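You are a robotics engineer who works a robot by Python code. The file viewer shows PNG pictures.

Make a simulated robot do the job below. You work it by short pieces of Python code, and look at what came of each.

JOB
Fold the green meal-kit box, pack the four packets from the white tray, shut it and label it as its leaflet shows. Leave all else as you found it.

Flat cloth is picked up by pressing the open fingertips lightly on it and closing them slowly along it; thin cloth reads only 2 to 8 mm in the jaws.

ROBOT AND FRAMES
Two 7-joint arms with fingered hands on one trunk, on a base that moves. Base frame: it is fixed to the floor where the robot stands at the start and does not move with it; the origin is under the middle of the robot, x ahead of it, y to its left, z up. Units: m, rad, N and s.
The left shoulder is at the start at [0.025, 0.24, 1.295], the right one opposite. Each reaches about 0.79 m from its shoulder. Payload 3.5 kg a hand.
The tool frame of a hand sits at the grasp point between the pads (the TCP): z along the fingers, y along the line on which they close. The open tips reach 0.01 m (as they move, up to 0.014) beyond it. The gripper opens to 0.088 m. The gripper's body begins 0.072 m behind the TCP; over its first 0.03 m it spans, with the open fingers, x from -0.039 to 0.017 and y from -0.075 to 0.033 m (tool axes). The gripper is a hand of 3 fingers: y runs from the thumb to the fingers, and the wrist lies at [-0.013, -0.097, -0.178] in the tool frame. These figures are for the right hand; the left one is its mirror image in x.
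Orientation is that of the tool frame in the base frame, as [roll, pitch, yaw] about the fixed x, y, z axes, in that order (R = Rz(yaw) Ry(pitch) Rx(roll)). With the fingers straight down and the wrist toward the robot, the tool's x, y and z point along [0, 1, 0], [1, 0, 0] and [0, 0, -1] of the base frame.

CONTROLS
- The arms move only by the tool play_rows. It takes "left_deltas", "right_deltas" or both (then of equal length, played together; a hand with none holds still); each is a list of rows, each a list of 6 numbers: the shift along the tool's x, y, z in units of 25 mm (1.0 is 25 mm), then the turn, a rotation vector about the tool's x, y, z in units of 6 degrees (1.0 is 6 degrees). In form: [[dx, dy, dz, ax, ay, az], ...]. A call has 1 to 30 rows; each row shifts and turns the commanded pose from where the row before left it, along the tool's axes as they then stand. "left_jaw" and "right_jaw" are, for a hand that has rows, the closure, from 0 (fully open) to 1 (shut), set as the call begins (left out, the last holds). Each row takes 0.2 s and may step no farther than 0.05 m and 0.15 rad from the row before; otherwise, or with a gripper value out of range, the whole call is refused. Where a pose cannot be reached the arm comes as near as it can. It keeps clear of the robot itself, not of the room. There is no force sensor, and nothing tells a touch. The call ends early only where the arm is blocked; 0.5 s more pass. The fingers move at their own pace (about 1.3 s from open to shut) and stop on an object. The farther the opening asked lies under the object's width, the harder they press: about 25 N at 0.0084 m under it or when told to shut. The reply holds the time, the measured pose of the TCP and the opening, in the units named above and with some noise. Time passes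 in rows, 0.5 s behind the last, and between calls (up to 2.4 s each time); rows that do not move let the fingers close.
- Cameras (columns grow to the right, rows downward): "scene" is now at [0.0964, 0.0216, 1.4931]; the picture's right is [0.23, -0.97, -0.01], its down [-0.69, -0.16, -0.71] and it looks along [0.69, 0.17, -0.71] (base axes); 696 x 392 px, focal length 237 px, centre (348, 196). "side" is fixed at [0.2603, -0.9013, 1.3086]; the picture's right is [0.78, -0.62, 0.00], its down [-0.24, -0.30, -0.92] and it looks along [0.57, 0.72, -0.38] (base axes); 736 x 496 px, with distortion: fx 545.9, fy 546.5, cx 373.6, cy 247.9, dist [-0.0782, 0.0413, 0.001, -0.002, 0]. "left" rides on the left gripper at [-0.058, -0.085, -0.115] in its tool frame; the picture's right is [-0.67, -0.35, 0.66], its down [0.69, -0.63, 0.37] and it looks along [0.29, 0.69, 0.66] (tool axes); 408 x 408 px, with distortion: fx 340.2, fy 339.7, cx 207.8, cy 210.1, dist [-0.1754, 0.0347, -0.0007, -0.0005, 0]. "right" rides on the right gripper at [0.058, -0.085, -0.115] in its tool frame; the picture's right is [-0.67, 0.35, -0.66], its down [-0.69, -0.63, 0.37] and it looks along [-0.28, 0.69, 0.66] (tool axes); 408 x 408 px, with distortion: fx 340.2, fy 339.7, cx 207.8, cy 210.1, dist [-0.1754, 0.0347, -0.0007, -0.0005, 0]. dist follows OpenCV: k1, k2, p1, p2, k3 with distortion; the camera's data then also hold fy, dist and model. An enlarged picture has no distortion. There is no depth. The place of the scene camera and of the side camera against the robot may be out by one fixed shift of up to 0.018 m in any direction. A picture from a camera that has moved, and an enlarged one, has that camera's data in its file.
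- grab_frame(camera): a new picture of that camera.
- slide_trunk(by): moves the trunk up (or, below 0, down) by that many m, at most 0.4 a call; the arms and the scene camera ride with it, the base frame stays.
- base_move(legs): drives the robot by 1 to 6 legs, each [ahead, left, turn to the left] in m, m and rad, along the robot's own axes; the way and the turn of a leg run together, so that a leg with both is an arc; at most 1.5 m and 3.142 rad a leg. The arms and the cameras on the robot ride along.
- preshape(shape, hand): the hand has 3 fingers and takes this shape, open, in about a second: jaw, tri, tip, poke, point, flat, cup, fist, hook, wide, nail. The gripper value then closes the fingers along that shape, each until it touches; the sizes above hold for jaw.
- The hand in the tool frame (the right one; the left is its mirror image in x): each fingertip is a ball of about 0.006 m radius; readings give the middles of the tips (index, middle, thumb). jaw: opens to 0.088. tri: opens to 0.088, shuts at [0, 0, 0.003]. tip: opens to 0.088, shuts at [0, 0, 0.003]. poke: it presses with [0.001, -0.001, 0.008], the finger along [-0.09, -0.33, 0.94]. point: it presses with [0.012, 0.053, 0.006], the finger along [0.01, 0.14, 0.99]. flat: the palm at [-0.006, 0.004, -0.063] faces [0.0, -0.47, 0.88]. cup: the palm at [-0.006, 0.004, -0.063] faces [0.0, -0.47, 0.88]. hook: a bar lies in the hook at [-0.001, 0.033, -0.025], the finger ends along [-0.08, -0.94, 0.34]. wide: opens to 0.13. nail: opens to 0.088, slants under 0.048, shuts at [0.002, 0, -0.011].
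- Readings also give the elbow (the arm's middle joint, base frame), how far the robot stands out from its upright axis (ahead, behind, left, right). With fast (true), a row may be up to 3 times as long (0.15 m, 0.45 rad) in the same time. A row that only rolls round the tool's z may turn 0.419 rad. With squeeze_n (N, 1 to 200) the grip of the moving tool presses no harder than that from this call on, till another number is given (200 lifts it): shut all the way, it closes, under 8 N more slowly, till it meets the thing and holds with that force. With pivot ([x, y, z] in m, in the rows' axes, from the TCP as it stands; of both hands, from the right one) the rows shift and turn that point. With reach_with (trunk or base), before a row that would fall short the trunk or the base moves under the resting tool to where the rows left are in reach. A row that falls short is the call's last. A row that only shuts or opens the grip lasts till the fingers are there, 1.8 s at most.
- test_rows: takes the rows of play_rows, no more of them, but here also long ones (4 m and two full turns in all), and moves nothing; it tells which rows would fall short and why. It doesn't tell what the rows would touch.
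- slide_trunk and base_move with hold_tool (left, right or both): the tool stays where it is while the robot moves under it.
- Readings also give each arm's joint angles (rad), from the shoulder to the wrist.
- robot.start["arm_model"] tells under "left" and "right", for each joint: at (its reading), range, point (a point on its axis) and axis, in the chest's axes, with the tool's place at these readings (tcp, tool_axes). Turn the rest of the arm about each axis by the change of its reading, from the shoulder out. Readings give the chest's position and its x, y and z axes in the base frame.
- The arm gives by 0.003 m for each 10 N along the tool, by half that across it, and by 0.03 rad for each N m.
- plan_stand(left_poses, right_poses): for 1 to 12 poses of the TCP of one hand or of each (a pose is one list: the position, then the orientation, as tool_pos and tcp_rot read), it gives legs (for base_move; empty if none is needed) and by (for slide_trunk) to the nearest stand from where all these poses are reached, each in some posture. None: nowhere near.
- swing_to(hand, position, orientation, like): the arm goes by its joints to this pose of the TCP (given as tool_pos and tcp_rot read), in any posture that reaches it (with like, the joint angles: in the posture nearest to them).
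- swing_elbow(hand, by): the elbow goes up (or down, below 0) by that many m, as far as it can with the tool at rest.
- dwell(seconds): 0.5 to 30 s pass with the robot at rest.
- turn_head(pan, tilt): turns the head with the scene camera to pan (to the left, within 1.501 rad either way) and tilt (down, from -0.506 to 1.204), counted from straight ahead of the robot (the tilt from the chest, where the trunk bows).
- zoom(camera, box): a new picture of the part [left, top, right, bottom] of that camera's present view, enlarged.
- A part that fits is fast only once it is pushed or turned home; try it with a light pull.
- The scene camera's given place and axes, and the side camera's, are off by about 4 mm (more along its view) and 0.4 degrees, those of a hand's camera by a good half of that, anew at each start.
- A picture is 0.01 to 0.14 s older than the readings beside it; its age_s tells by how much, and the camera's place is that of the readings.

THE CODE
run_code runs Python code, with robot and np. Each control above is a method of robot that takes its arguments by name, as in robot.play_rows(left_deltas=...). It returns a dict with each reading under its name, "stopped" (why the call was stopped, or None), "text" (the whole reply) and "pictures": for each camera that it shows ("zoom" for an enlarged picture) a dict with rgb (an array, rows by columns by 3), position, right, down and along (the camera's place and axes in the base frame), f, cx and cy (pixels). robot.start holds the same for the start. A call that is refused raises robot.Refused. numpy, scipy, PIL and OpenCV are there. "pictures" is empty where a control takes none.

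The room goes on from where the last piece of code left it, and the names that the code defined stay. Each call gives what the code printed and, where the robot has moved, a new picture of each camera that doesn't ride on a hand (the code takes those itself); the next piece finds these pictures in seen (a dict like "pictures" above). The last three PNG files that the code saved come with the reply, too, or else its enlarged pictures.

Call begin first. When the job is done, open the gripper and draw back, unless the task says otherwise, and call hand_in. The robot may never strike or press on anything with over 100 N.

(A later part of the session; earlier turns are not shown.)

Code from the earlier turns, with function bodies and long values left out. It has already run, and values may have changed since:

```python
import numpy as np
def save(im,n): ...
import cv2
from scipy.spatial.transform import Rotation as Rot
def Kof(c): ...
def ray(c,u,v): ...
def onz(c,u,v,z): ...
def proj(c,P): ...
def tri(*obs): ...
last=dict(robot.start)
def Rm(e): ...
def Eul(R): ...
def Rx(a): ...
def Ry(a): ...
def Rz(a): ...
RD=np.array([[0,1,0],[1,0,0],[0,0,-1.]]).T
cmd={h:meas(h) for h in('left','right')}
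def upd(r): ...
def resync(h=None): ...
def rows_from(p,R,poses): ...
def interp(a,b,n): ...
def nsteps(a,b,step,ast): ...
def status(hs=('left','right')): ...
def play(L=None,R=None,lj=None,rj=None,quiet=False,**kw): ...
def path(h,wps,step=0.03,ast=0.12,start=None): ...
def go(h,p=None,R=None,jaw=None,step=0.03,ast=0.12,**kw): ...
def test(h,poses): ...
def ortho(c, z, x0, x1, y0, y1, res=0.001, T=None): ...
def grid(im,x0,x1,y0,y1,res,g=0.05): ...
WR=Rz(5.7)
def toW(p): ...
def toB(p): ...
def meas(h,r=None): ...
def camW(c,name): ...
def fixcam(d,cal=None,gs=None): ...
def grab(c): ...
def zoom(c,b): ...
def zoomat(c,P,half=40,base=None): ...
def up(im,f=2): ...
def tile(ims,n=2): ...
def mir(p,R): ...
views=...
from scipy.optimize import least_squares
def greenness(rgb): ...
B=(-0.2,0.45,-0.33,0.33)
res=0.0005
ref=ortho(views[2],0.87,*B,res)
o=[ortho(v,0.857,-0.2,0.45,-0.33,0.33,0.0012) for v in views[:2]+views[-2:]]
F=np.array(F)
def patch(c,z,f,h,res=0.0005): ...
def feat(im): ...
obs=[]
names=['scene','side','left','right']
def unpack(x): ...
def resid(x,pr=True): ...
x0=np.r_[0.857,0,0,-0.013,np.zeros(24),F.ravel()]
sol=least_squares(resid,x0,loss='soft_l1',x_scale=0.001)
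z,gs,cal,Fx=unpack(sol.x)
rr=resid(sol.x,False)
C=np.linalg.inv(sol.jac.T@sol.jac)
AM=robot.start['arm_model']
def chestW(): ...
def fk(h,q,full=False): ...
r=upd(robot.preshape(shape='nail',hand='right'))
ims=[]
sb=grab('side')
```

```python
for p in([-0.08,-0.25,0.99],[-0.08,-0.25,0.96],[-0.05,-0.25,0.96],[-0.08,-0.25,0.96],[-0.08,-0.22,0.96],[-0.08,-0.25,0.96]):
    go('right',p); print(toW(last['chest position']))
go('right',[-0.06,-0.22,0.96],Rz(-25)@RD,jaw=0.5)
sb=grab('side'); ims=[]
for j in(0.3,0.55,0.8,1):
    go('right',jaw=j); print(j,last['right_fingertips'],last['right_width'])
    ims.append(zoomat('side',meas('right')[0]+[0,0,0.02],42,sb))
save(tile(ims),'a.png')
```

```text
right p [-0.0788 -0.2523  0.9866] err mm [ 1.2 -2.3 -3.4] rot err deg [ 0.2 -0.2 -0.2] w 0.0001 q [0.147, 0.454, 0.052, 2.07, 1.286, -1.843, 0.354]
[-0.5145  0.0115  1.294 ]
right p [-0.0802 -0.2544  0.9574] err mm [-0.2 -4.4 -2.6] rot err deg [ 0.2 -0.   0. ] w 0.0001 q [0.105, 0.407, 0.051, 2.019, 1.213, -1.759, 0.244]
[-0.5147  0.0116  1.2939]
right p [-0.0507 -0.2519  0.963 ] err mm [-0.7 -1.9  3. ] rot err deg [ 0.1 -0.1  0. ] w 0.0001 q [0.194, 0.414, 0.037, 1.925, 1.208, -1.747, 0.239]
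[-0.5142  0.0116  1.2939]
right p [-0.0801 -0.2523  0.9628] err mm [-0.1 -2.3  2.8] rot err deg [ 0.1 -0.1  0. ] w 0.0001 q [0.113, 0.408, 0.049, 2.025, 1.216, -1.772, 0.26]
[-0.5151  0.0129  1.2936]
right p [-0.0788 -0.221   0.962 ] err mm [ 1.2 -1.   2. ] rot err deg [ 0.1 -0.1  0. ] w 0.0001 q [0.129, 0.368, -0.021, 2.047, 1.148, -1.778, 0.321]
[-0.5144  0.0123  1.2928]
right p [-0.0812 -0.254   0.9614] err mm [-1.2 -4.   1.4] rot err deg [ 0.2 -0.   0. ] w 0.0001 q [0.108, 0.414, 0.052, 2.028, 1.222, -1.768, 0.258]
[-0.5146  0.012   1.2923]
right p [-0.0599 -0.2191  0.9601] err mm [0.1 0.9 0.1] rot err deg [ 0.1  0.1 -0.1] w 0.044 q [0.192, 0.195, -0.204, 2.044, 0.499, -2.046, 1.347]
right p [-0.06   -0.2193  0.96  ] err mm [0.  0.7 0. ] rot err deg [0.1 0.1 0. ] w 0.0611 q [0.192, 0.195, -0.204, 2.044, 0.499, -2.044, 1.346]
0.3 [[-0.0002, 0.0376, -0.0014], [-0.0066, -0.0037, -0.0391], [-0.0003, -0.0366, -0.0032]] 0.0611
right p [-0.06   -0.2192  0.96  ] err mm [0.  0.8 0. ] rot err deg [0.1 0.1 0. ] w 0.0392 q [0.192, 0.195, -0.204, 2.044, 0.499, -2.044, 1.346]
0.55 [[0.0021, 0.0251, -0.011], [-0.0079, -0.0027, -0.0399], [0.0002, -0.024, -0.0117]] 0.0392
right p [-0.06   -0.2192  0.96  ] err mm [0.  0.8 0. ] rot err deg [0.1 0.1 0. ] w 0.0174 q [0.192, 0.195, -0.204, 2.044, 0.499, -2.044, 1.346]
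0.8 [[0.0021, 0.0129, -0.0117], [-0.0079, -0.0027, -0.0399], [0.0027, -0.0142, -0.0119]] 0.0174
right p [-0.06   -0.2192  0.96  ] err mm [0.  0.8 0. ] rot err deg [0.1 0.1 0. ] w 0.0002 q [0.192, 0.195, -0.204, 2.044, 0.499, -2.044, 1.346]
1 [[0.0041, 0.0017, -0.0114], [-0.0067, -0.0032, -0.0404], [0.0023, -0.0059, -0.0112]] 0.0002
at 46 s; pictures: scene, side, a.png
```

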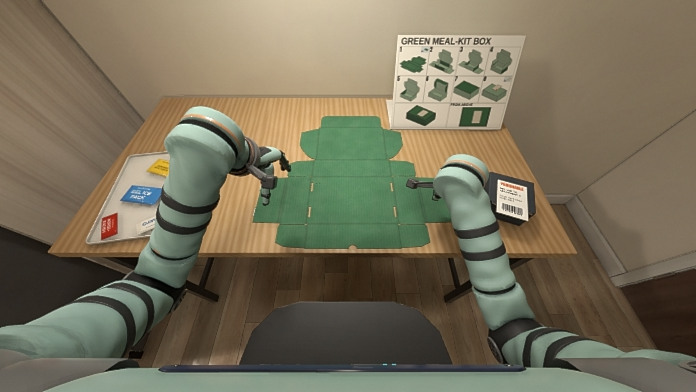

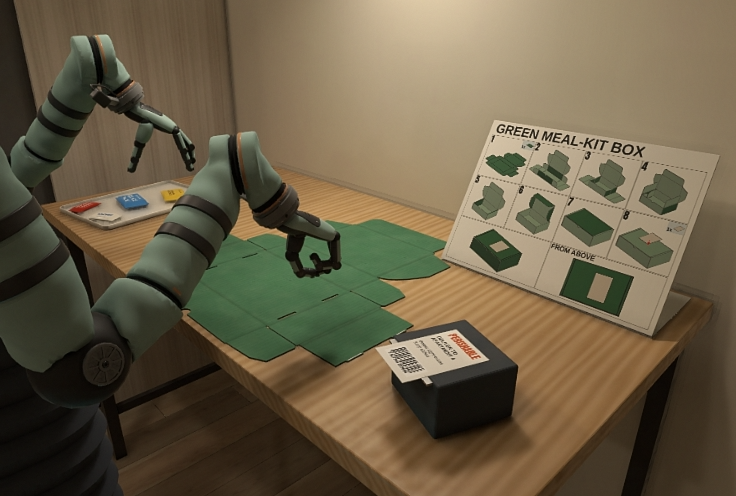

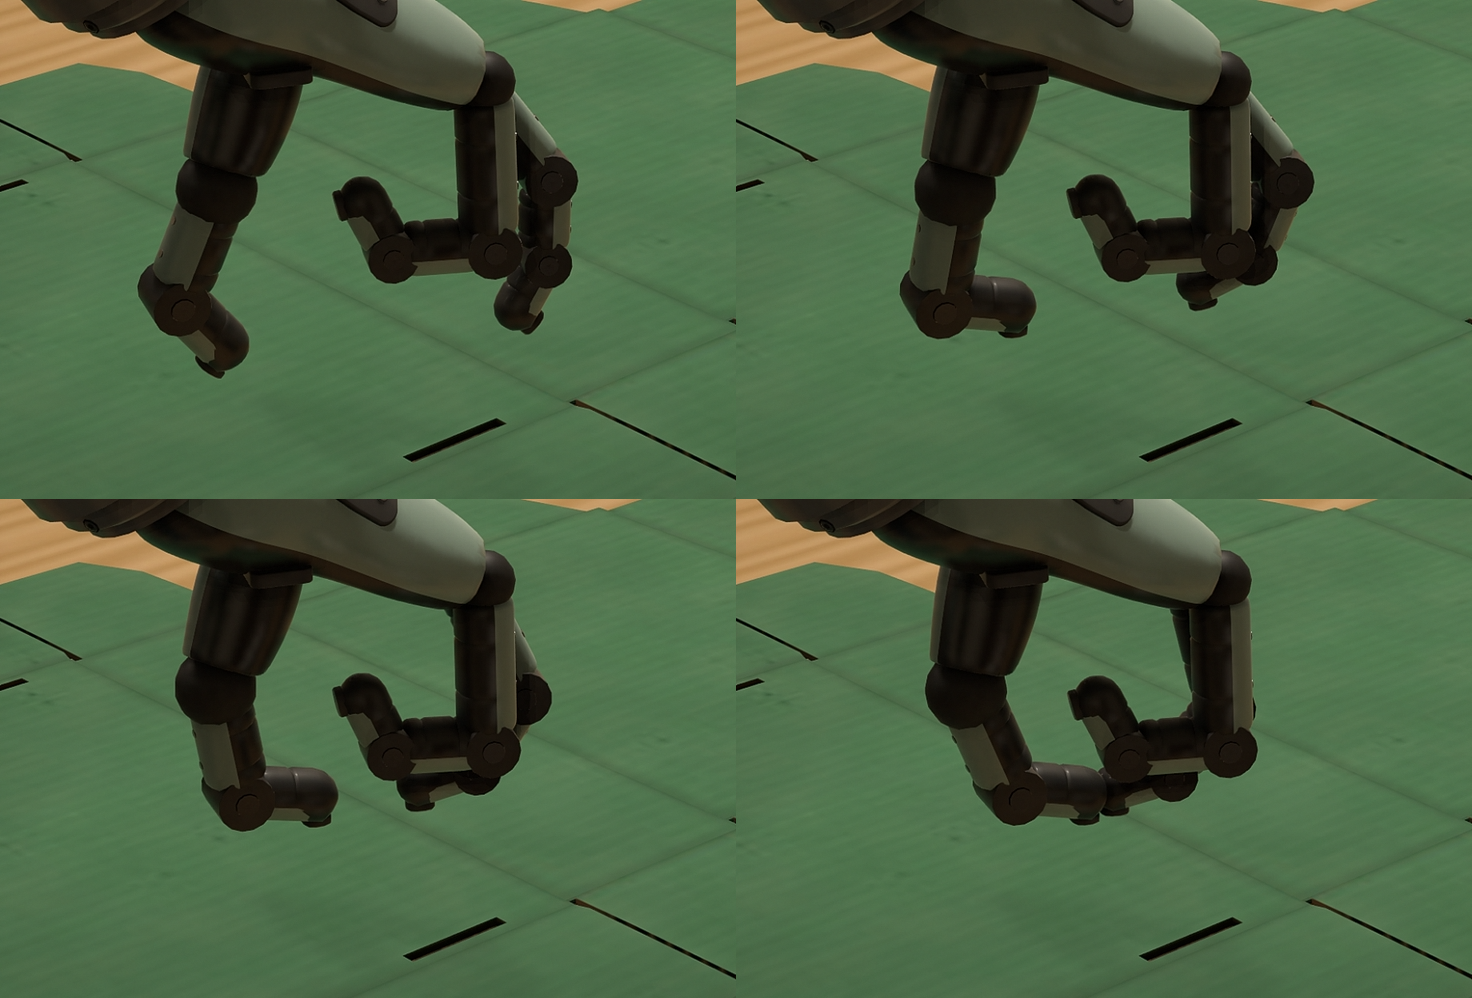

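```python
for p in([-0.06,-0.22,0.99],[-0.06,-0.22,0.96],[-0.03,-0.22,0.96],[-0.06,-0.22,0.96],[-0.06,-0.19,0.96],[-0.06,-0.22,0.96]):
    go('right',p,step=0.008)
print('small')
for p in([-0.06,-0.22,0.962],[-0.06,-0.22,0.964],[-0.06,-0.22,0.962],[-0.06,-0.22,0.96],[-0.06,-0.22,0.958]):
    go('right',p,step=0.008)
print('fast')
for p in([-0.06,-0.22,0.99],[-0.06,-0.22,0.96],[-0.03,-0.22,0.96],[-0.06,-0.22,0.96]):
    go('right',p,step=0.035); go('right')
print(last['text'])
```

```text
right p [-0.0607 -0.2199  0.9873] err mm [-0.7  0.1 -2.7] rot err deg [-0.  -0.   0.1] w 0.0002 q [0.239, 0.206, -0.183, 2.098, 0.607, -2.19, 1.408]
right p [-0.0578 -0.2206  0.9588] err mm [ 2.2 -0.6 -1.2] rot err deg [0.  0.2 0.1] w 0.0002 q [0.208, 0.248, -0.234, 2.042, 0.548, -2.061, 1.405]
right p [-0.0303 -0.2217  0.9594] err mm [-0.3 -1.7 -0.6] rot err deg [0.1 0.3 0.1] w 0.0002 q [0.288, 0.267, -0.232, 1.93, 0.555, -2.009, 1.4]
right p [-0.0605 -0.2213  0.9589] err mm [-0.5 -1.3 -1.1] rot err deg [-0.   0.1  0.1] w 0.0002 q [0.201, 0.251, -0.237, 2.044, 0.543, -2.053, 1.405]
right p [-0.0599 -0.1906  0.9593] err mm [ 0.1 -0.6 -0.7] rot err deg [-0.   0.2  0.1] w 0.0002 q [0.236, 0.216, -0.311, 2.026, 0.524, -2.107, 1.489]
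right p [-0.0601 -0.2221  0.9599] err mm [-0.1 -2.1 -0.1] rot err deg [0.  0.2 0.1] w 0.0002 q [0.209, 0.278, -0.246, 2.044, 0.572, -2.061, 1.431]
small
right p [-0.0599 -0.2224  0.9605] err mm [ 0.1 -2.4 -1.5] rot err deg [0.  0.2 0.1] w 0.0002 q [0.211, 0.272, -0.244, 2.047, 0.572, -2.07, 1.433]
right p [-0.0596 -0.221   0.9642] err mm [ 0.4 -1.   0.2] rot err deg [0.  0.2 0.1] w 0.0002 q [0.215, 0.265, -0.241, 2.053, 0.576, -2.084, 1.433]
right p [-0.0597 -0.2209  0.9622] err mm [ 0.3 -0.9  0.2] rot err deg [0.  0.2 0.1] w 0.0002 q [0.211, 0.271, -0.243, 2.047, 0.572, -2.07, 1.431]
right p [-0.0599 -0.2221  0.9588] err mm [ 0.1 -2.1 -1.2] rot err deg [0.  0.2 0.1] w 0.0002 q [0.209, 0.274, -0.25, 2.042, 0.565, -2.059, 1.431]
right p [-0.0586 -0.2217  0.9571] err mm [ 1.4 -1.7 -0.9] rot err deg [0.  0.2 0.1] w 0.0002 q [0.211, 0.29, -0.262, 2.039, 0.574, -2.056, 1.449]
fast
right p [-0.0624 -0.2234  0.9911] err mm [-2.4 -3.4  1.1] rot err deg [0.1 0.1 0.1] w 0.0002 q [0.243, 0.229, -0.187, 2.11, 0.642, -2.213, 1.436]
right p [-0.0622 -0.2239  0.9908] err mm [-2.2 -3.9  0.8] rot err deg [-0.1  0.1  0. ] w 0.0002 q [0.243, 0.229, -0.188, 2.108, 0.641, -2.213, 1.436]
right p [-0.0616 -0.2218  0.9604] err mm [-1.6 -1.8  0.4] rot err deg [-0.1  0.1  0. ] w 0.0002 q [0.206, 0.272, -0.248, 2.053, 0.569, -2.068, 1.433]
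right p [-0.0614 -0.2218  0.9607] err mm [-1.4 -1.8  0.7] rot err deg [-0.1  0.1  0. ] w 0.0002 q [0.206, 0.272, -0.246, 2.053, 0.571, -2.07, 1.433]
right p [-0.0304 -0.2199  0.959 ] err mm [-0.4  0.1 -1. ] rot err deg [-0.1  0.1  0. ] w 0.0002 q [0.293, 0.284, -0.251, 1.939, 0.576, -2.026, 1.433]
right p [-0.0301 -0.2192  0.959 ] err mm [-0.1  0.8 -1. ] rot err deg [-0.1  0.1  0. ] w 0.0002 q [0.295, 0.286, -0.253, 1.934, 0.576, -2.023, 1.433]
right p [-0.0609 -0.2206  0.9597] err mm [-0.9 -0.6 -0.3] rot err deg [-0.1  0.1  0. ] w 0.0002 q [0.208, 0.272, -0.251, 2.049, 0.569, -2.068, 1.436]
right p [-0.0613 -0.2209  0.9595] err mm [-1.3 -0.9 -0.5] rot err deg [-0.1  0.1  0. ] w 0.0002 q [0.208, 0.272, -0.25, 2.051, 0.569, -2.072, 1.436]
t: 59.8
left_tool_pos: [0.5584, 0.078, 1.0637]
left_tcp_rot: [-3.053, -0.006, 1.405]
left_width: 0.0877
left_shape: jaw
left_fingertips: [[-0.0047, 0.0488, 0.0025], [0.0092, 0.0501, 0.0027], [0.0007, -0.0507, 0.0007]]
left_joint angles: [0.438, 0.363, -0.291, 2.292, 1.443, -2.564, 1.463]
left_elbow: [0.323, 0.2338, 1.0487]
right_tool_pos: [0.6399, -0.2979, 0.9595]
right_tcp_rot: [-3.14, 0.002, 1.234]
right_width: 0.0002
right_shape: nail
right_fingertips: [[0.0041, 0.0017, -0.0114], [-0.0071, -0.0023, -0.0485], [0.0013, -0.0047, -0.0119]]
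right_joint angles: [0.208, 0.272, -0.25, 2.051, 0.569, -2.072, 1.436]
right_elbow: [0.3219, -0.4056, 1.0106]
right joints allow a turn about the tool's z of: [0.698, -5.585]
trunk travel left (down, up): [-0.368, 0.087]
robot x, y, heading: [0.1919, -0.1116, 0.098]
stands out: [0.471, 0.25, 0.395, 0.374]
chest position: [0.1658, -0.1101, 1.2931]
chest axes: [[0.9948, 0.0994, -0.0228], [-0.0994, 0.995, 0.0], [0.0226, 0.0022, 0.9997]]
head pan, tilt: [0.0, 0.949]
at 60 s; pictures: scene, side
```

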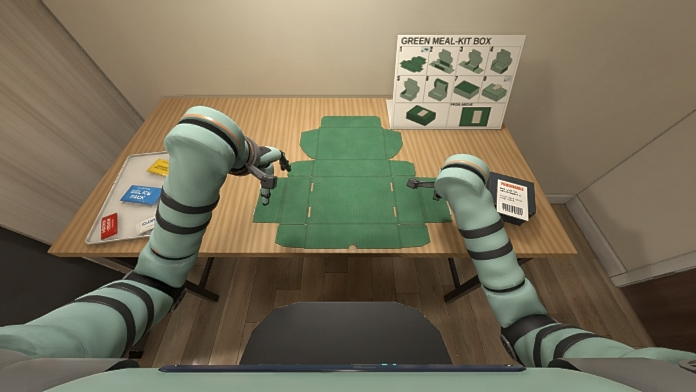

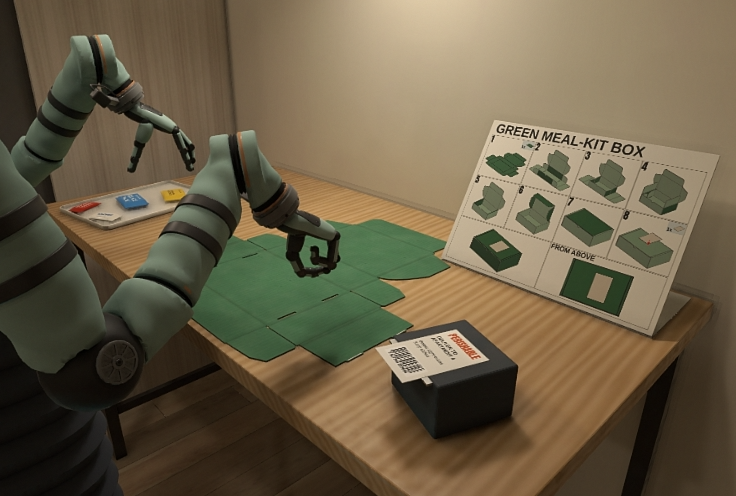

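```python
def tips(h):
    p,R=meas(h); return np.array(last[h+'_fingertips'])@R.T+p
def shape(h,s):
    r=upd(robot.preshape(shape=s,hand=h)); 
    if r['stopped']: print(r['text'])
def both(pl,Rl,pr,Rr,step=0.03,ast=0.12,**kw):
    a=(np.array(pl,float) if pl is not None else cmd['left'][0],Rl if Rl is not None else cmd['left'][1]); b=(np.array(pr,float) if pr is not None else cmd['right'][0],Rr if Rr is not None else cmd['right'][1])
    n=max(nsteps(cmd['left'],a,step,ast),nsteps(cmd['right'],b,step,ast))
    return play(L=interp(cmd['left'],a,n),R=interp(cmd['right'],b,n),**kw)
shape('right','jaw')
both([-0.01,0.105,0.92],RD,[-0.01,-0.115,0.92],RD,lj=0.3,rj=0.3)
for z in(0.88,0.875,0.872,0.869,0.866):
    both([-0.01,0.105,z],RD,[-0.01,-0.115,z],RD,step=0.01)
    print(z,tips('left')[:,2],tips('right')[:,2])
```

```text
left p [-0.007   0.1028  0.9174] err mm [ 3.  -2.2 -2.6] rot err deg [ 0.5  0.1 -0.2] w 0.0628 q [0.463, 0.251, -0.579, 1.686, 0.541, -1.676, 1.236]
right p [-0.0094 -0.1162  0.9189] err mm [ 0.6 -1.2 -1.1] rot err deg [-0.  -0.2 -0.2] w 0.0642 q [0.408, 0.325, -0.525, 1.751, 0.576, -1.648, 1.182]
left p [-0.0092  0.1043  0.8791] err mm [ 0.8 -0.7 -0.9] rot err deg [ 0.3  0.  -0.2] w 0.0628 q [0.445, 0.272, -0.642, 1.595, 0.466, -1.517, 1.232]
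right p [-0.0096 -0.1169  0.8779] err mm [ 0.4 -1.9 -2.1] rot err deg [-0.1 -0.  -0.1] w 0.0642 q [0.391, 0.33, -0.574, 1.641, 0.49, -1.484, 1.155]
0.88 [0.875  0.876  0.8758] [0.8735 0.8752 0.8745]
left p [-0.0085  0.1037  0.874 ] err mm [ 1.5 -1.3 -1. ] rot err deg [ 0.2  0.  -0.2] w 0.0628 q [0.443, 0.272, -0.648, 1.58, 0.456, -1.499, 1.23]
right p [-0.009  -0.1172  0.8738] err mm [ 1.  -2.2 -1.2] rot err deg [-0.1 -0.1 -0.1] w 0.0642 q [0.389, 0.33, -0.579, 1.632, 0.482, -1.468, 1.155]
0.875 [0.8699 0.8709 0.8707] [0.8695 0.8712 0.8703]
left p [-0.0097  0.1039  0.8728] err mm [ 0.3 -1.1  0.8] rot err deg [ 0.2 -0.3 -0.3] w 0.0632 q [0.443, 0.274, -0.651, 1.574, 0.447, -1.484, 1.229]
right p [-0.0104 -0.116   0.872 ] err mm [-0.4 -1.   0. ] rot err deg [-0.1 -0.3 -0.1] w 0.0636 q [0.389, 0.33, -0.583, 1.623, 0.475, -1.456, 1.152]
0.872 [0.8688 0.8699 0.8693] [0.8678 0.8695 0.8684]
left p [-0.0094  0.1036  0.8727] err mm [ 0.6 -1.4  3.7] rot err deg [ 0.2 -0.4 -0.4] w 0.0622 q [0.445, 0.274, -0.651, 1.566, 0.445, -1.475, 1.225]
right p [-0.0094 -0.1172  0.8724] err mm [ 0.6 -2.2  3.4] rot err deg [ 0.1 -0.2 -0.1] w 0.0561 q [0.393, 0.328, -0.581, 1.618, 0.478, -1.454, 1.15]
0.869 [0.8689 0.8699 0.871 ] [0.8689 0.8698 0.8692]
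left p [-0.0097  0.1034  0.8726] err mm [ 0.3 -1.6  6.6] rot err deg [ 0.2 -0.6 -0.4] w 0.0615 q [0.447, 0.272, -0.653, 1.564, 0.442, -1.47, 1.225]
right p [-0.0098 -0.1168  0.8724] err mm [ 0.2 -1.8  6.4] rot err deg [ 0.1 -0.2 -0.1] w 0.0562 q [0.393, 0.326, -0.581, 1.614, 0.476, -1.452, 1.15]
0.866 [0.8691 0.8699 0.8708] [0.8689 0.8693 0.8697]
at 66 s; pictures: scene, side
```

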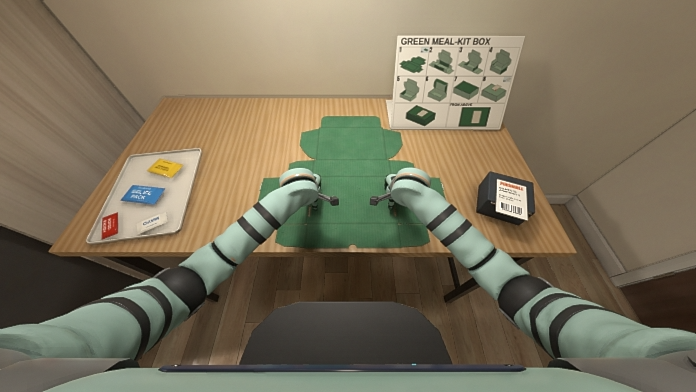

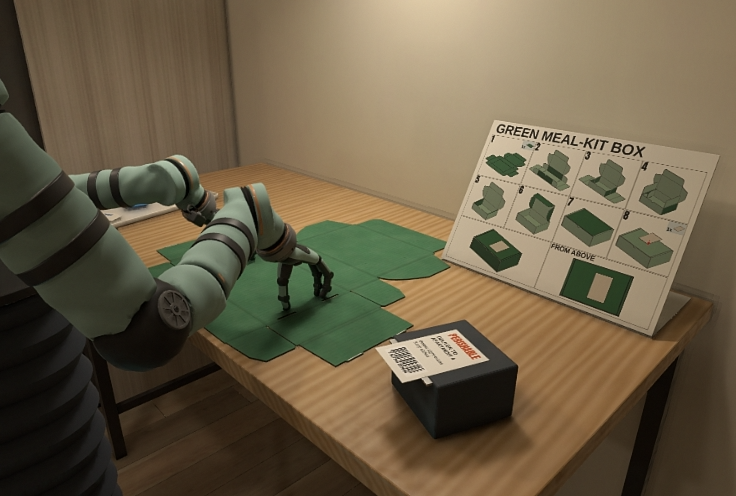

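```python
both([-0.01,0.105,0.870],RD,[-0.01,-0.115,0.870],RD,step=0.01)
both([-0.06,0.105,0.870],RD,[-0.06,-0.115,0.870],RD,step=0.005)
both([-0.06,0.105,0.92],RD,[-0.06,-0.115,0.92],RD,step=0.015)
both([-0.12,0.25,1.0],RD,[-0.12,-0.25,1.0],RD)
ZC=0.8615; ZT=0.8585
def top(z=None,B=(-0.26,0.40,-0.33,0.33),res=0.0007):
    b=grab('scene'); cs=proj(b,[[B[i],B[j],z or ZC] for i in(0,1) for j in(2,3)])
    c=zoom('scene',[max(0,cs[:,0].min()),max(0,cs[:,1].min()),min(695,cs[:,0].max()),min(391,cs[:,1].max())])
    return grid(ortho(c,z or ZC,*B,res),*B,res)
save(top(),'a.png')
```

```text
left p [-0.01    0.1034  0.8728] err mm [ 0.  -1.6  2.8] rot err deg [ 0.3 -0.4 -0.4] w 0.0615 q [0.442, 0.272, -0.651, 1.574, 0.442, -1.48, 1.227]
right p [-0.0089 -0.1168  0.8724] err mm [ 1.1 -1.8  2.4] rot err deg [ 0.1 -0.2 -0.1] w 0.0573 q [0.391, 0.326, -0.579, 1.62, 0.476, -1.456, 1.15]
left p [-0.0579  0.102   0.8723] err mm [ 2.1 -3.   2.3] rot err deg [ 0.3 -0.2 -0.4] w 0.058 q [0.318, 0.286, -0.675, 1.752, 0.412, -1.578, 1.281]
right p [-0.0582 -0.1145  0.8725] err mm [1.8 0.5 2.5] rot err deg [-0.1 -0.2 -0.1] w 0.0601 q [0.262, 0.347, -0.606, 1.803, 0.442, -1.539, 1.208]
left p [-0.0598  0.102   0.9199] err mm [ 0.2 -3.  -0.1] rot err deg [ 0.2 -0.  -0.4] w 0.062 q [0.326, 0.257, -0.606, 1.881, 0.513, -1.778, 1.286]
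right p [-0.0608 -0.1165  0.9202] err mm [-0.8 -1.5  0.2] rot err deg [-0.1 -0.1 -0.1] w 0.0628 q [0.269, 0.316, -0.529, 1.937, 0.546, -1.745, 1.211]
left p [-0.1215  0.2515  0.9982] err mm [-1.5  1.5 -1.8] rot err deg [ 0.2 -0.  -0.4] w 0.062 q [0.091, 0.555, -0.215, 2.347, 0.962, -1.99, 1.194]
right p [-0.1208 -0.251   0.999 ] err mm [-0.8 -1.  -1. ] rot err deg [-0.1 -0.1 -0.1] w 0.0628 q [0.056, 0.602, -0.147, 2.34, 0.997, -1.93, 1.141]
at 73 s; pictures: scene, side, a.png
```

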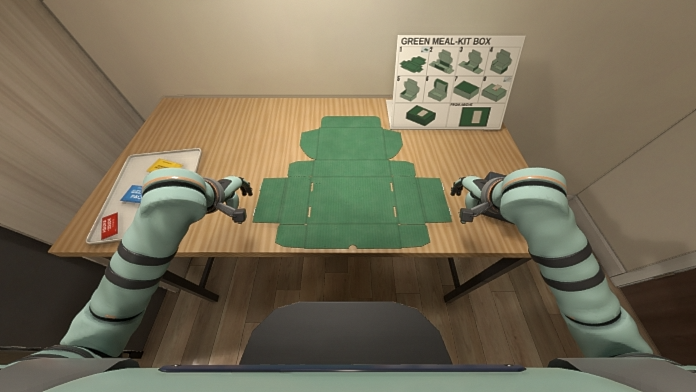

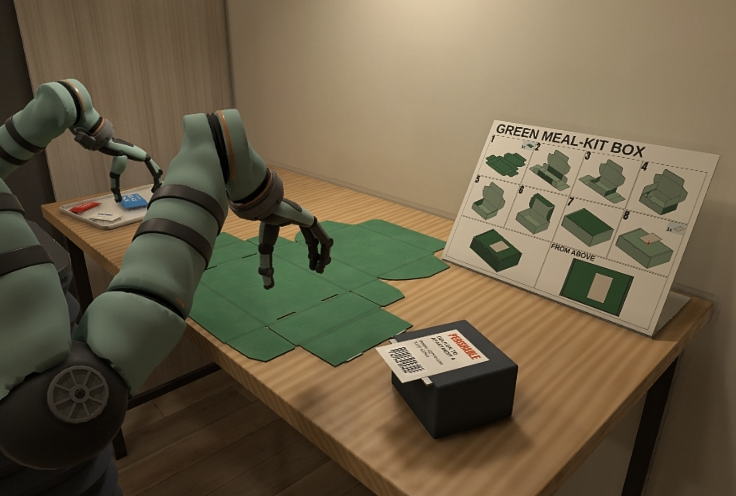

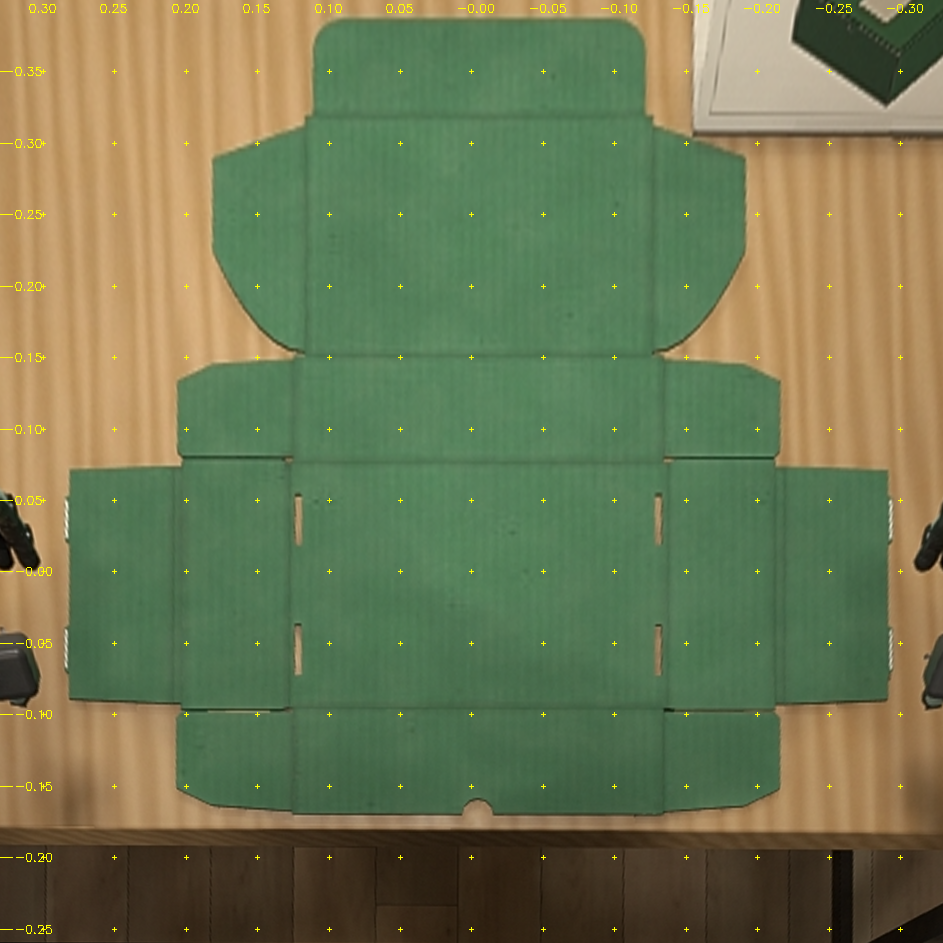

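```python
BX=np.array([-0.0085,-0.005,0.0])
def bx(u,v,h=0): # box frame -> W, h above card top
    return np.array([BX[0],BX[1],ZC])+Rz(BX[2])@np.array([u,v,h])
def at(P,R,tp): return (np.array(P,float)-R@np.array(tp),R)
def ftip(h,i): return np.array(last[h+'_fingertips'][i])
shape('right','nail'); go('right',jaw=0.3); print(last['right_fingertips'])
TH=ftip('right',2)
Rt=Rz(15)@Ry(-33)@RD
print(Rt)
RL=Rz(-30)@RD
both(bx(0.03,0.085,0.05),RL,*at([-0.19,-0.06,0.92],Rt,TH),lj=0.5)
go('left',bx(0.03,0.085,0.016),step=0.015)
go('left',bx(0.03,0.085,0.007),step=0.004)
go('right',*at([-0.180,-0.06,0.88],Rt,TH),step=0.012)
print(tips('right'))
sb=grab('side')
save(tile([zoomat('side',tips('right')[2],42,sb),zoomat('right',tips('right')[2],60)]),'a.png')
```

```text
right p [-0.1209 -0.2508  0.9989] err mm [-0.9 -0.8 -1.1] rot err deg [-0.2 -0.1 -0.2] w 0.0618 q [0.056, 0.602, -0.148, 2.34, 0.995, -1.93, 1.141]
[[-0.0004, 0.036, -0.0018], [-0.0068, -0.0038, -0.0404], [0.0003, -0.0369, -0.0039]]
[[-0.2588  0.8101  0.5261]
 [ 0.9659  0.2171  0.141 ]
 [ 0.      0.5446 -0.8387]]
left p [0.0211 0.0771 0.9105] err mm [-0.4 -2.9 -1. ] rot err deg [ 0.4 -0.2  0.2] w 0.0428 q [0.583, 0.311, -0.59, 1.491, 0.819, -1.332, 0.581]
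right p [-0.1566 -0.055   0.9341] err mm [ 1.3 -3.3 -2.7] rot err deg [-0.2  0.1  0.1] w 0.0613 q [-0.19, 0.386, -0.792, 2.176, -0.449, -0.894, 1.089]
left p [0.0218 0.0812 0.8763] err mm [ 0.3  1.2 -1.2] rot err deg [ 0.3 -0.   0.1] w 0.0428 q [0.564, 0.298, -0.616, 1.396, 0.766, -1.201, 0.517]
left p [0.0226 0.0791 0.8725] err mm [ 1.1 -0.9  4. ] rot err deg [ 0.2 -0.4  0.1] w 0.0428 q [0.565, 0.293, -0.62, 1.372, 0.756, -1.169, 0.501]
right p [-0.1466 -0.0538  0.8967] err mm [ 1.4 -2.1 -0.1] rot err deg [-0.1  0.1  0.1] w 0.0613 q [-0.176, 0.361, -0.784, 2.019, -0.576, -0.768, 1.171]
[[-0.1197 -0.0466  0.9185]
 [-0.1684 -0.0674  0.9287]
 [-0.1786 -0.0622  0.88  ]]
at 81 s; pictures: scene, side, a.png
```

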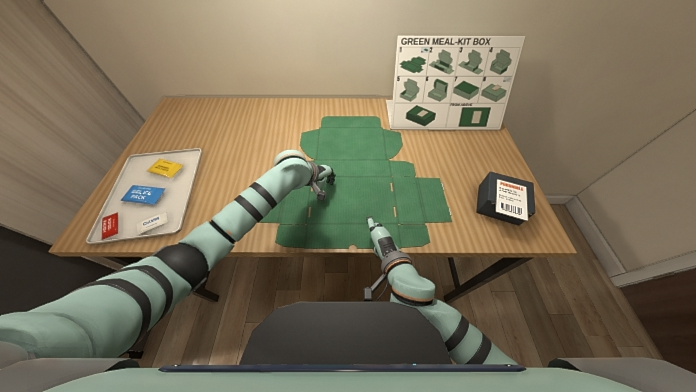

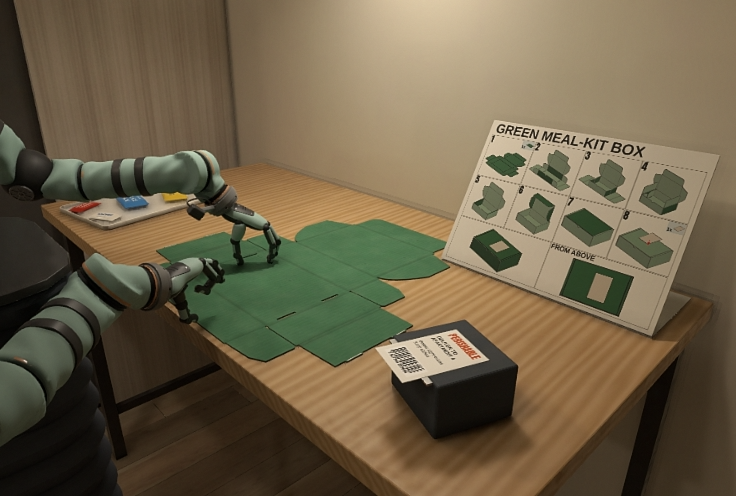

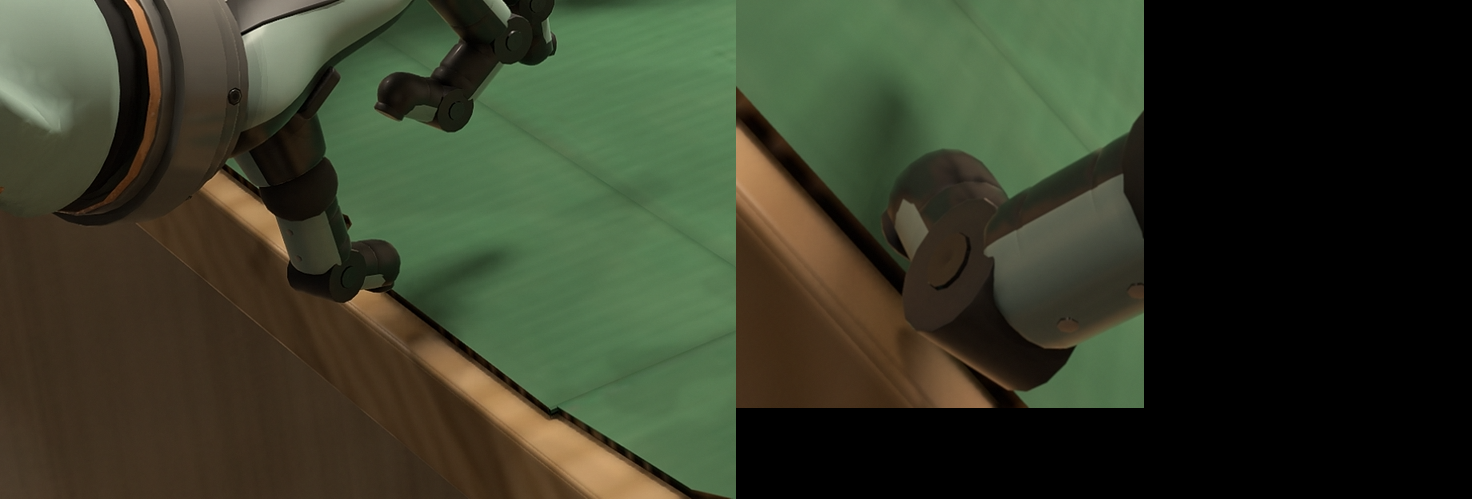

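```python
ims=[]
for P in([-0.180,-0.06,0.871],[-0.180,-0.06,0.868],[-0.180,-0.06,0.865],[-0.175,-0.06,0.865],[-0.171,-0.06,0.865]):
    go('right',*at(P,Rt,TH),step=0.003); print(tips('right')[2],ftip('right',2))
    ims.append(zoomat('side',tips('right')[2],22,sb))
ims.append(zoomat('right',tips('right')[2],60))
save(tile(ims),'a.png')
```

```text
right p [-0.1474 -0.0525  0.8872] err mm [ 0.5 -0.8 -0.6] rot err deg [-0.3  0.1  0.1] w 0.0613 q [-0.182, 0.349, -0.782, 1.986, -0.614, -0.738, 1.189]
[-0.1795 -0.0609  0.8705] [ 0.0003 -0.0369 -0.0039]
right p [-0.1474 -0.0527  0.8844] err mm [ 0.6 -1.  -0.4] rot err deg [-0.3  0.1  0.1] w 0.0613 q [-0.182, 0.347, -0.778, 1.974, -0.625, -0.728, 1.196]
[-0.1794 -0.0611  0.8677] [ 0.0003 -0.0369 -0.0039]
right p [-0.1491 -0.0542  0.8834] err mm [-1.1 -2.4  1.6] rot err deg [-0.2  0.1 -0. ] w 0.0611 q [-0.187, 0.347, -0.778, 1.97, -0.632, -0.723, 1.197]
[-0.1798 -0.063   0.8678] [-0.0005 -0.0353 -0.0042]
right p [-0.1455 -0.0525  0.8843] err mm [-2.6 -0.8  2.5] rot err deg [-0.2  0.6  0.2] w 0.0611 q [-0.169, 0.346, -0.777, 1.97, -0.595, -0.738, 1.18]
[-0.179  -0.0615  0.8671] [ 0.0001 -0.0385 -0.0041]
right p [-0.1415 -0.0525  0.8838] err mm [-2.5 -0.8  2. ] rot err deg [-0.2  0.6  0.2] w 0.0616 q [-0.161, 0.347, -0.773, 1.969, -0.579, -0.742, 1.176]
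[-0.1746 -0.0609  0.8657] [ 0.0006 -0.0385 -0.003 ]
at 85 s; pictures: scene, side, a.png
```

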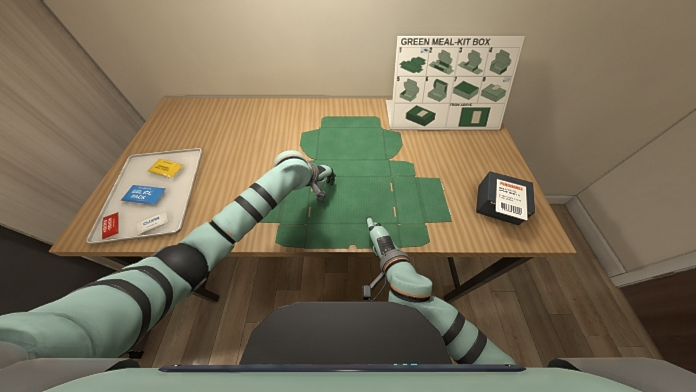

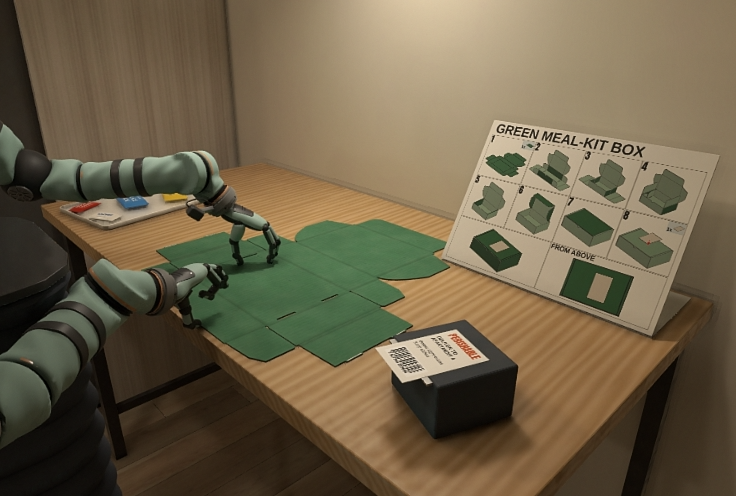

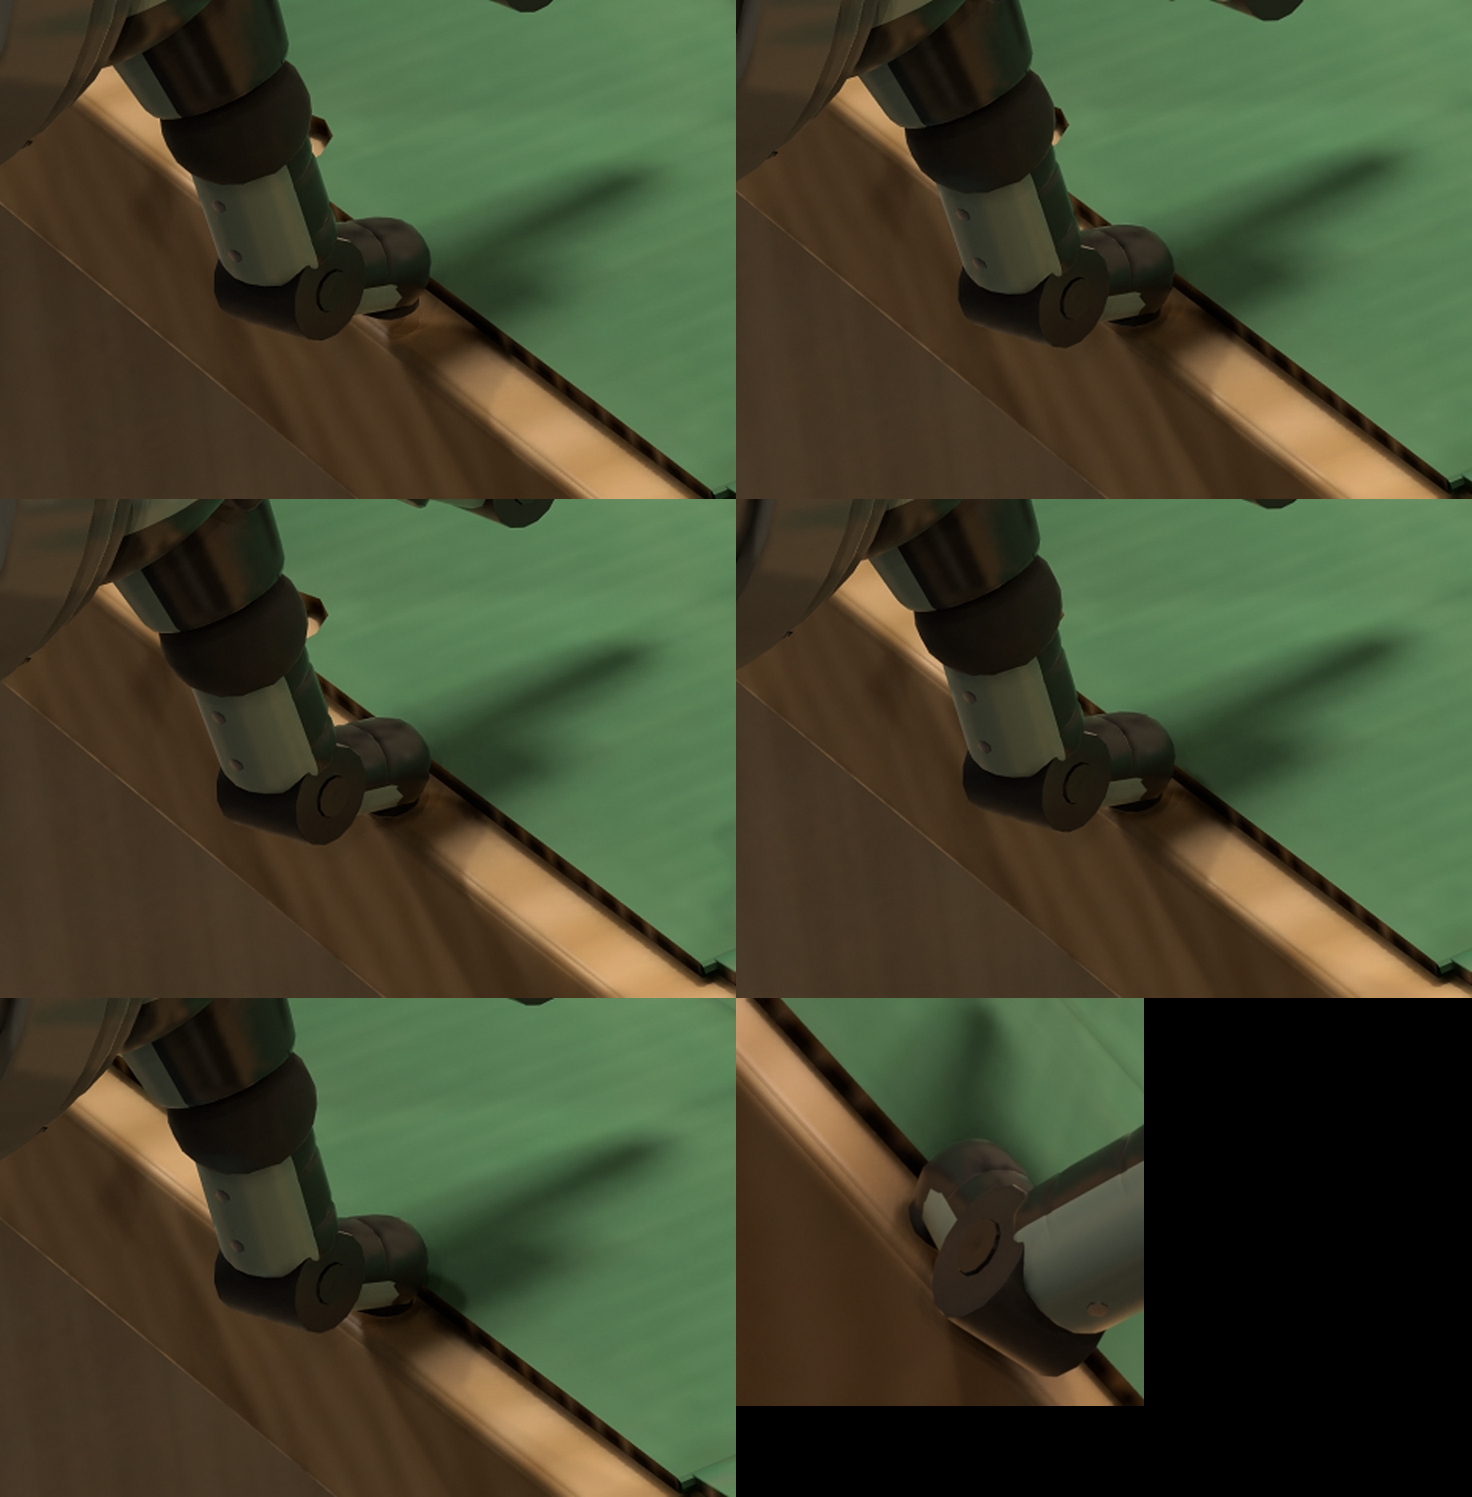

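```python
ims=[];P0_=tips('right')[2]
for P in([-0.168,-0.06,0.8655],[-0.165,-0.06,0.866],[-0.165,-0.06,0.870],[-0.164,-0.06,0.876]):
    go('right',*at(P,Rt,TH),step=0.002); print(tips('right')[2],ftip('right',2))
    ims.append(zoomat('side',P0_,22,sb))
save(tile(ims),'a.png')
```

```text
right p [-0.1393 -0.0521  0.8842] err mm [-3.3 -0.4  1.9] rot err deg [-0.3  0.7  0.1] w 0.0616 q [-0.152, 0.346, -0.771, 1.963, -0.565, -0.747, 1.169]
[-0.1714 -0.0612  0.866 ] [-0.0004 -0.038  -0.0024]
right p [-0.1349 -0.0536  0.8839] err mm [-1.9 -1.8  1.1] rot err deg [-0.3  0.6 -0. ] w 0.0615 q [-0.136, 0.351, -0.775, 1.958, -0.56, -0.754, 1.18]
[-0.167  -0.0626  0.8656] [-0.0004 -0.038  -0.0024]
right p [-0.1338 -0.0522  0.8849] err mm [-0.9 -0.4 -1.9] rot err deg [-0.2  0.3  0.2] w 0.0619 q [-0.138, 0.347, -0.773, 1.957, -0.574, -0.745, 1.185]
[-0.1664 -0.0619  0.8669] [-0.0009 -0.0383 -0.0032]
right p [-0.131  -0.0535  0.8931] err mm [ 1.  -1.7  0.3] rot err deg [-0.2 -0.1  0.1] w 0.061 q [-0.131, 0.353, -0.771, 1.979, -0.546, -0.763, 1.168]
[-0.1633 -0.0619  0.8763] [ 0.0003 -0.0372 -0.0041]
at 89 s; pictures: scene, side, a.png
```

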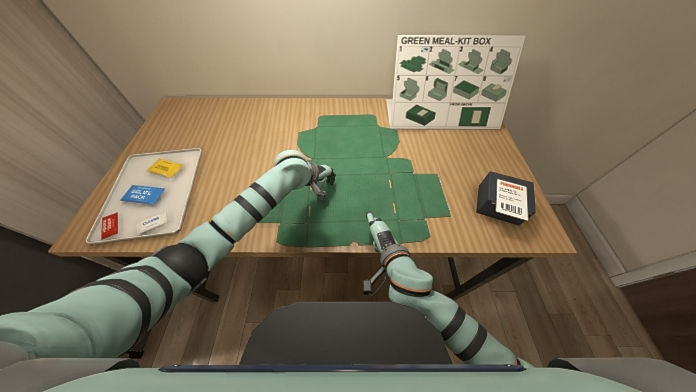

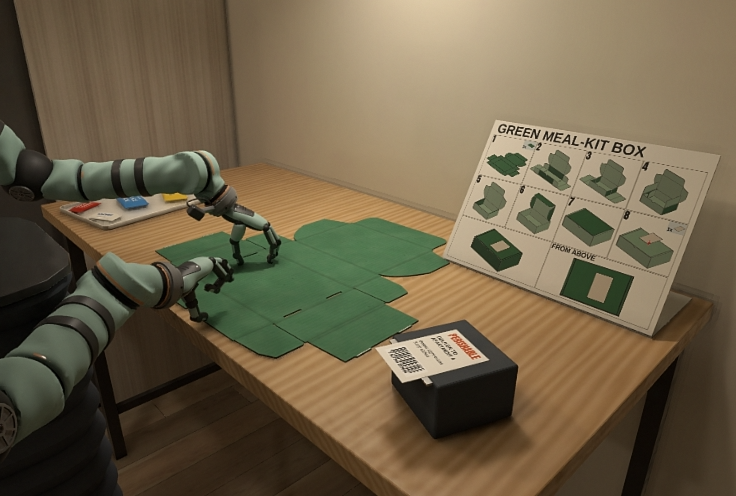

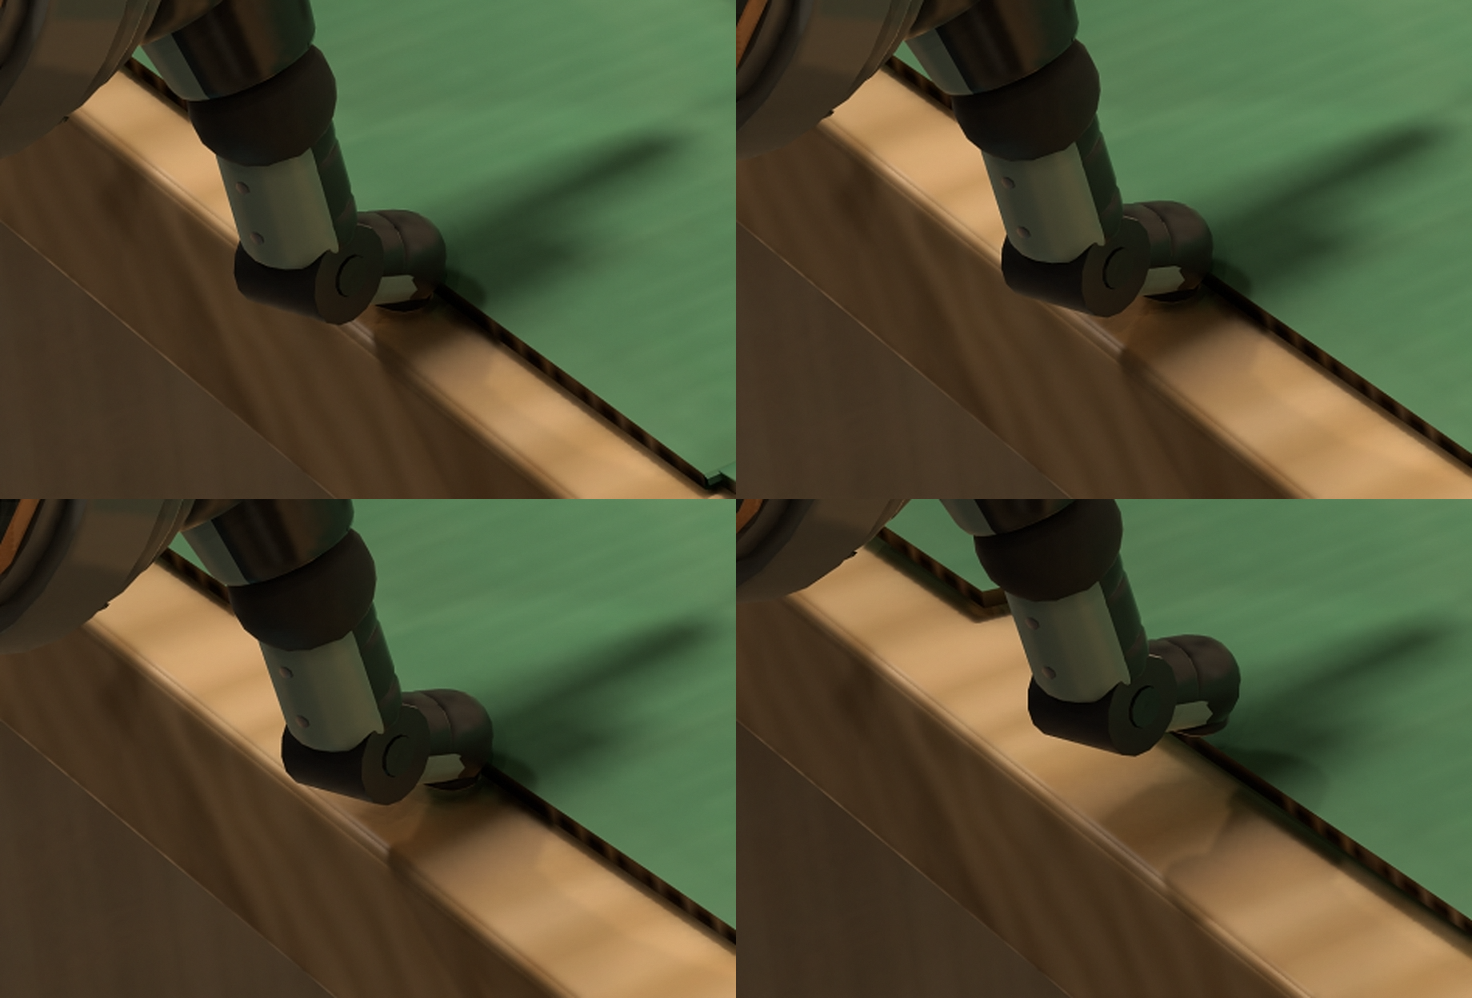

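```python
both(cmd['left'][0]+[0,0,0.05],None,cmd['right'][0]+[-0.01,0,0.05],None)
both([-0.12,0.25,1.0],RD,[-0.05,-0.30,1.04],Rz(-42)@RD)
ims=[]
for s,j in[('jaw',0),('jaw',1),('poke',0),('point',0),('flat',0),('hook',0),('hook',1),('wide',0)]:
    shape('right',s); go('right',jaw=j,quiet=True); print(s,j,last['right_fingertips'],last['right_width'])
    c=zoomat('side',meas('right')[0]+[-0.01,0.01,0.05],75,sb); im=c['rgb'].copy()
    p,R=meas('right')
    for y in np.arange(-0.1,0.101,0.02):
        for z in np.arange(-0.14,0.021,0.02):
            u,v=proj(c,p+R@[0,y,z])[0]; cv2.circle(im,(int(u),int(v)),3 if abs(y)+abs(z)<1e-6 else 1,(255,255,0),-1)
    cv2.putText(im,s+str(j),(10,30),0,1,(255,255,255),2); ims.append(im)
save(tile(ims[:4]),'a.png'); save(tile(ims[4:]),'b.png'); save(top(),'c.png')
```

```text
left p [0.0226 0.0778 0.9177] err mm [ 1.1 -2.2 -0.8] rot err deg [ 0.3 -0.1  0. ] w 0.0455 q [0.586, 0.316, -0.581, 1.504, 0.831, -1.351, 0.586]
right p [-0.1423 -0.0564  0.9406] err mm [-0.3 -4.7 -2.2] rot err deg [-0.  -0.   0.1] w 0.061 q [-0.138, 0.382, -0.78, 2.164, -0.389, -0.923, 1.08]
left p [-0.1201  0.2491  0.999 ] err mm [-0.1 -0.9 -1. ] rot err deg [ 0.2 -0.  -0. ] w 0.0455 q [0.098, 0.555, -0.229, 2.347, 0.955, -1.998, 1.213]
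right p [-0.0506 -0.3005  1.0376] err mm [-0.6 -0.5 -2.4] rot err deg [-0.1  0.1  0.2] w 0.061 q [0.361, 0.188, 0.063, 2.082, 0.703, -2.487, 1.573]
jaw 0 [[0.0057, 0.0488, 0.0027], [-0.0105, 0.0497, 0.0033], [-0.0005, -0.0497, 0.0009]] 0.087
jaw 1 [[0.0063, 0.0401, 0.0052], [-0.0086, 0.0016, 0.0027], [0.0013, -0.0026, 0.0031]] 0.015
poke 0 [[0.0023, 0.0006, 0.003], [-0.0084, -0.0023, -0.0407], [0.0055, -0.0019, -0.0356]] 0.0
point 0 [[0.0114, 0.0519, -0.0008], [-0.0076, -0.0062, -0.0477], [0.0147, 0.0258, -0.0228]] 0.0804
flat 0 [[0.0099, 0.0802, -0.0203], [-0.0089, 0.0883, -0.0161], [0.0338, 0.0479, -0.04]] 0.0
hook 0 [[0.0071, 0.0275, -0.0144], [-0.0089, 0.0309, -0.0084], [0.042, 0.0408, -0.0351]] 0.04
hook 1 [[0.0059, 0.0026, -0.0488], [-0.0084, 0.0018, -0.0454], [0.038, 0.0429, -0.0353]] 0.0
wide 0 [[0.0063, 0.0697, -0.0123], [-0.0098, 0.0713, -0.0108], [0.0002, -0.0709, -0.0128]] 0.1296
at 112 s; pictures: scene, side, a.png, b.png, c.png
```

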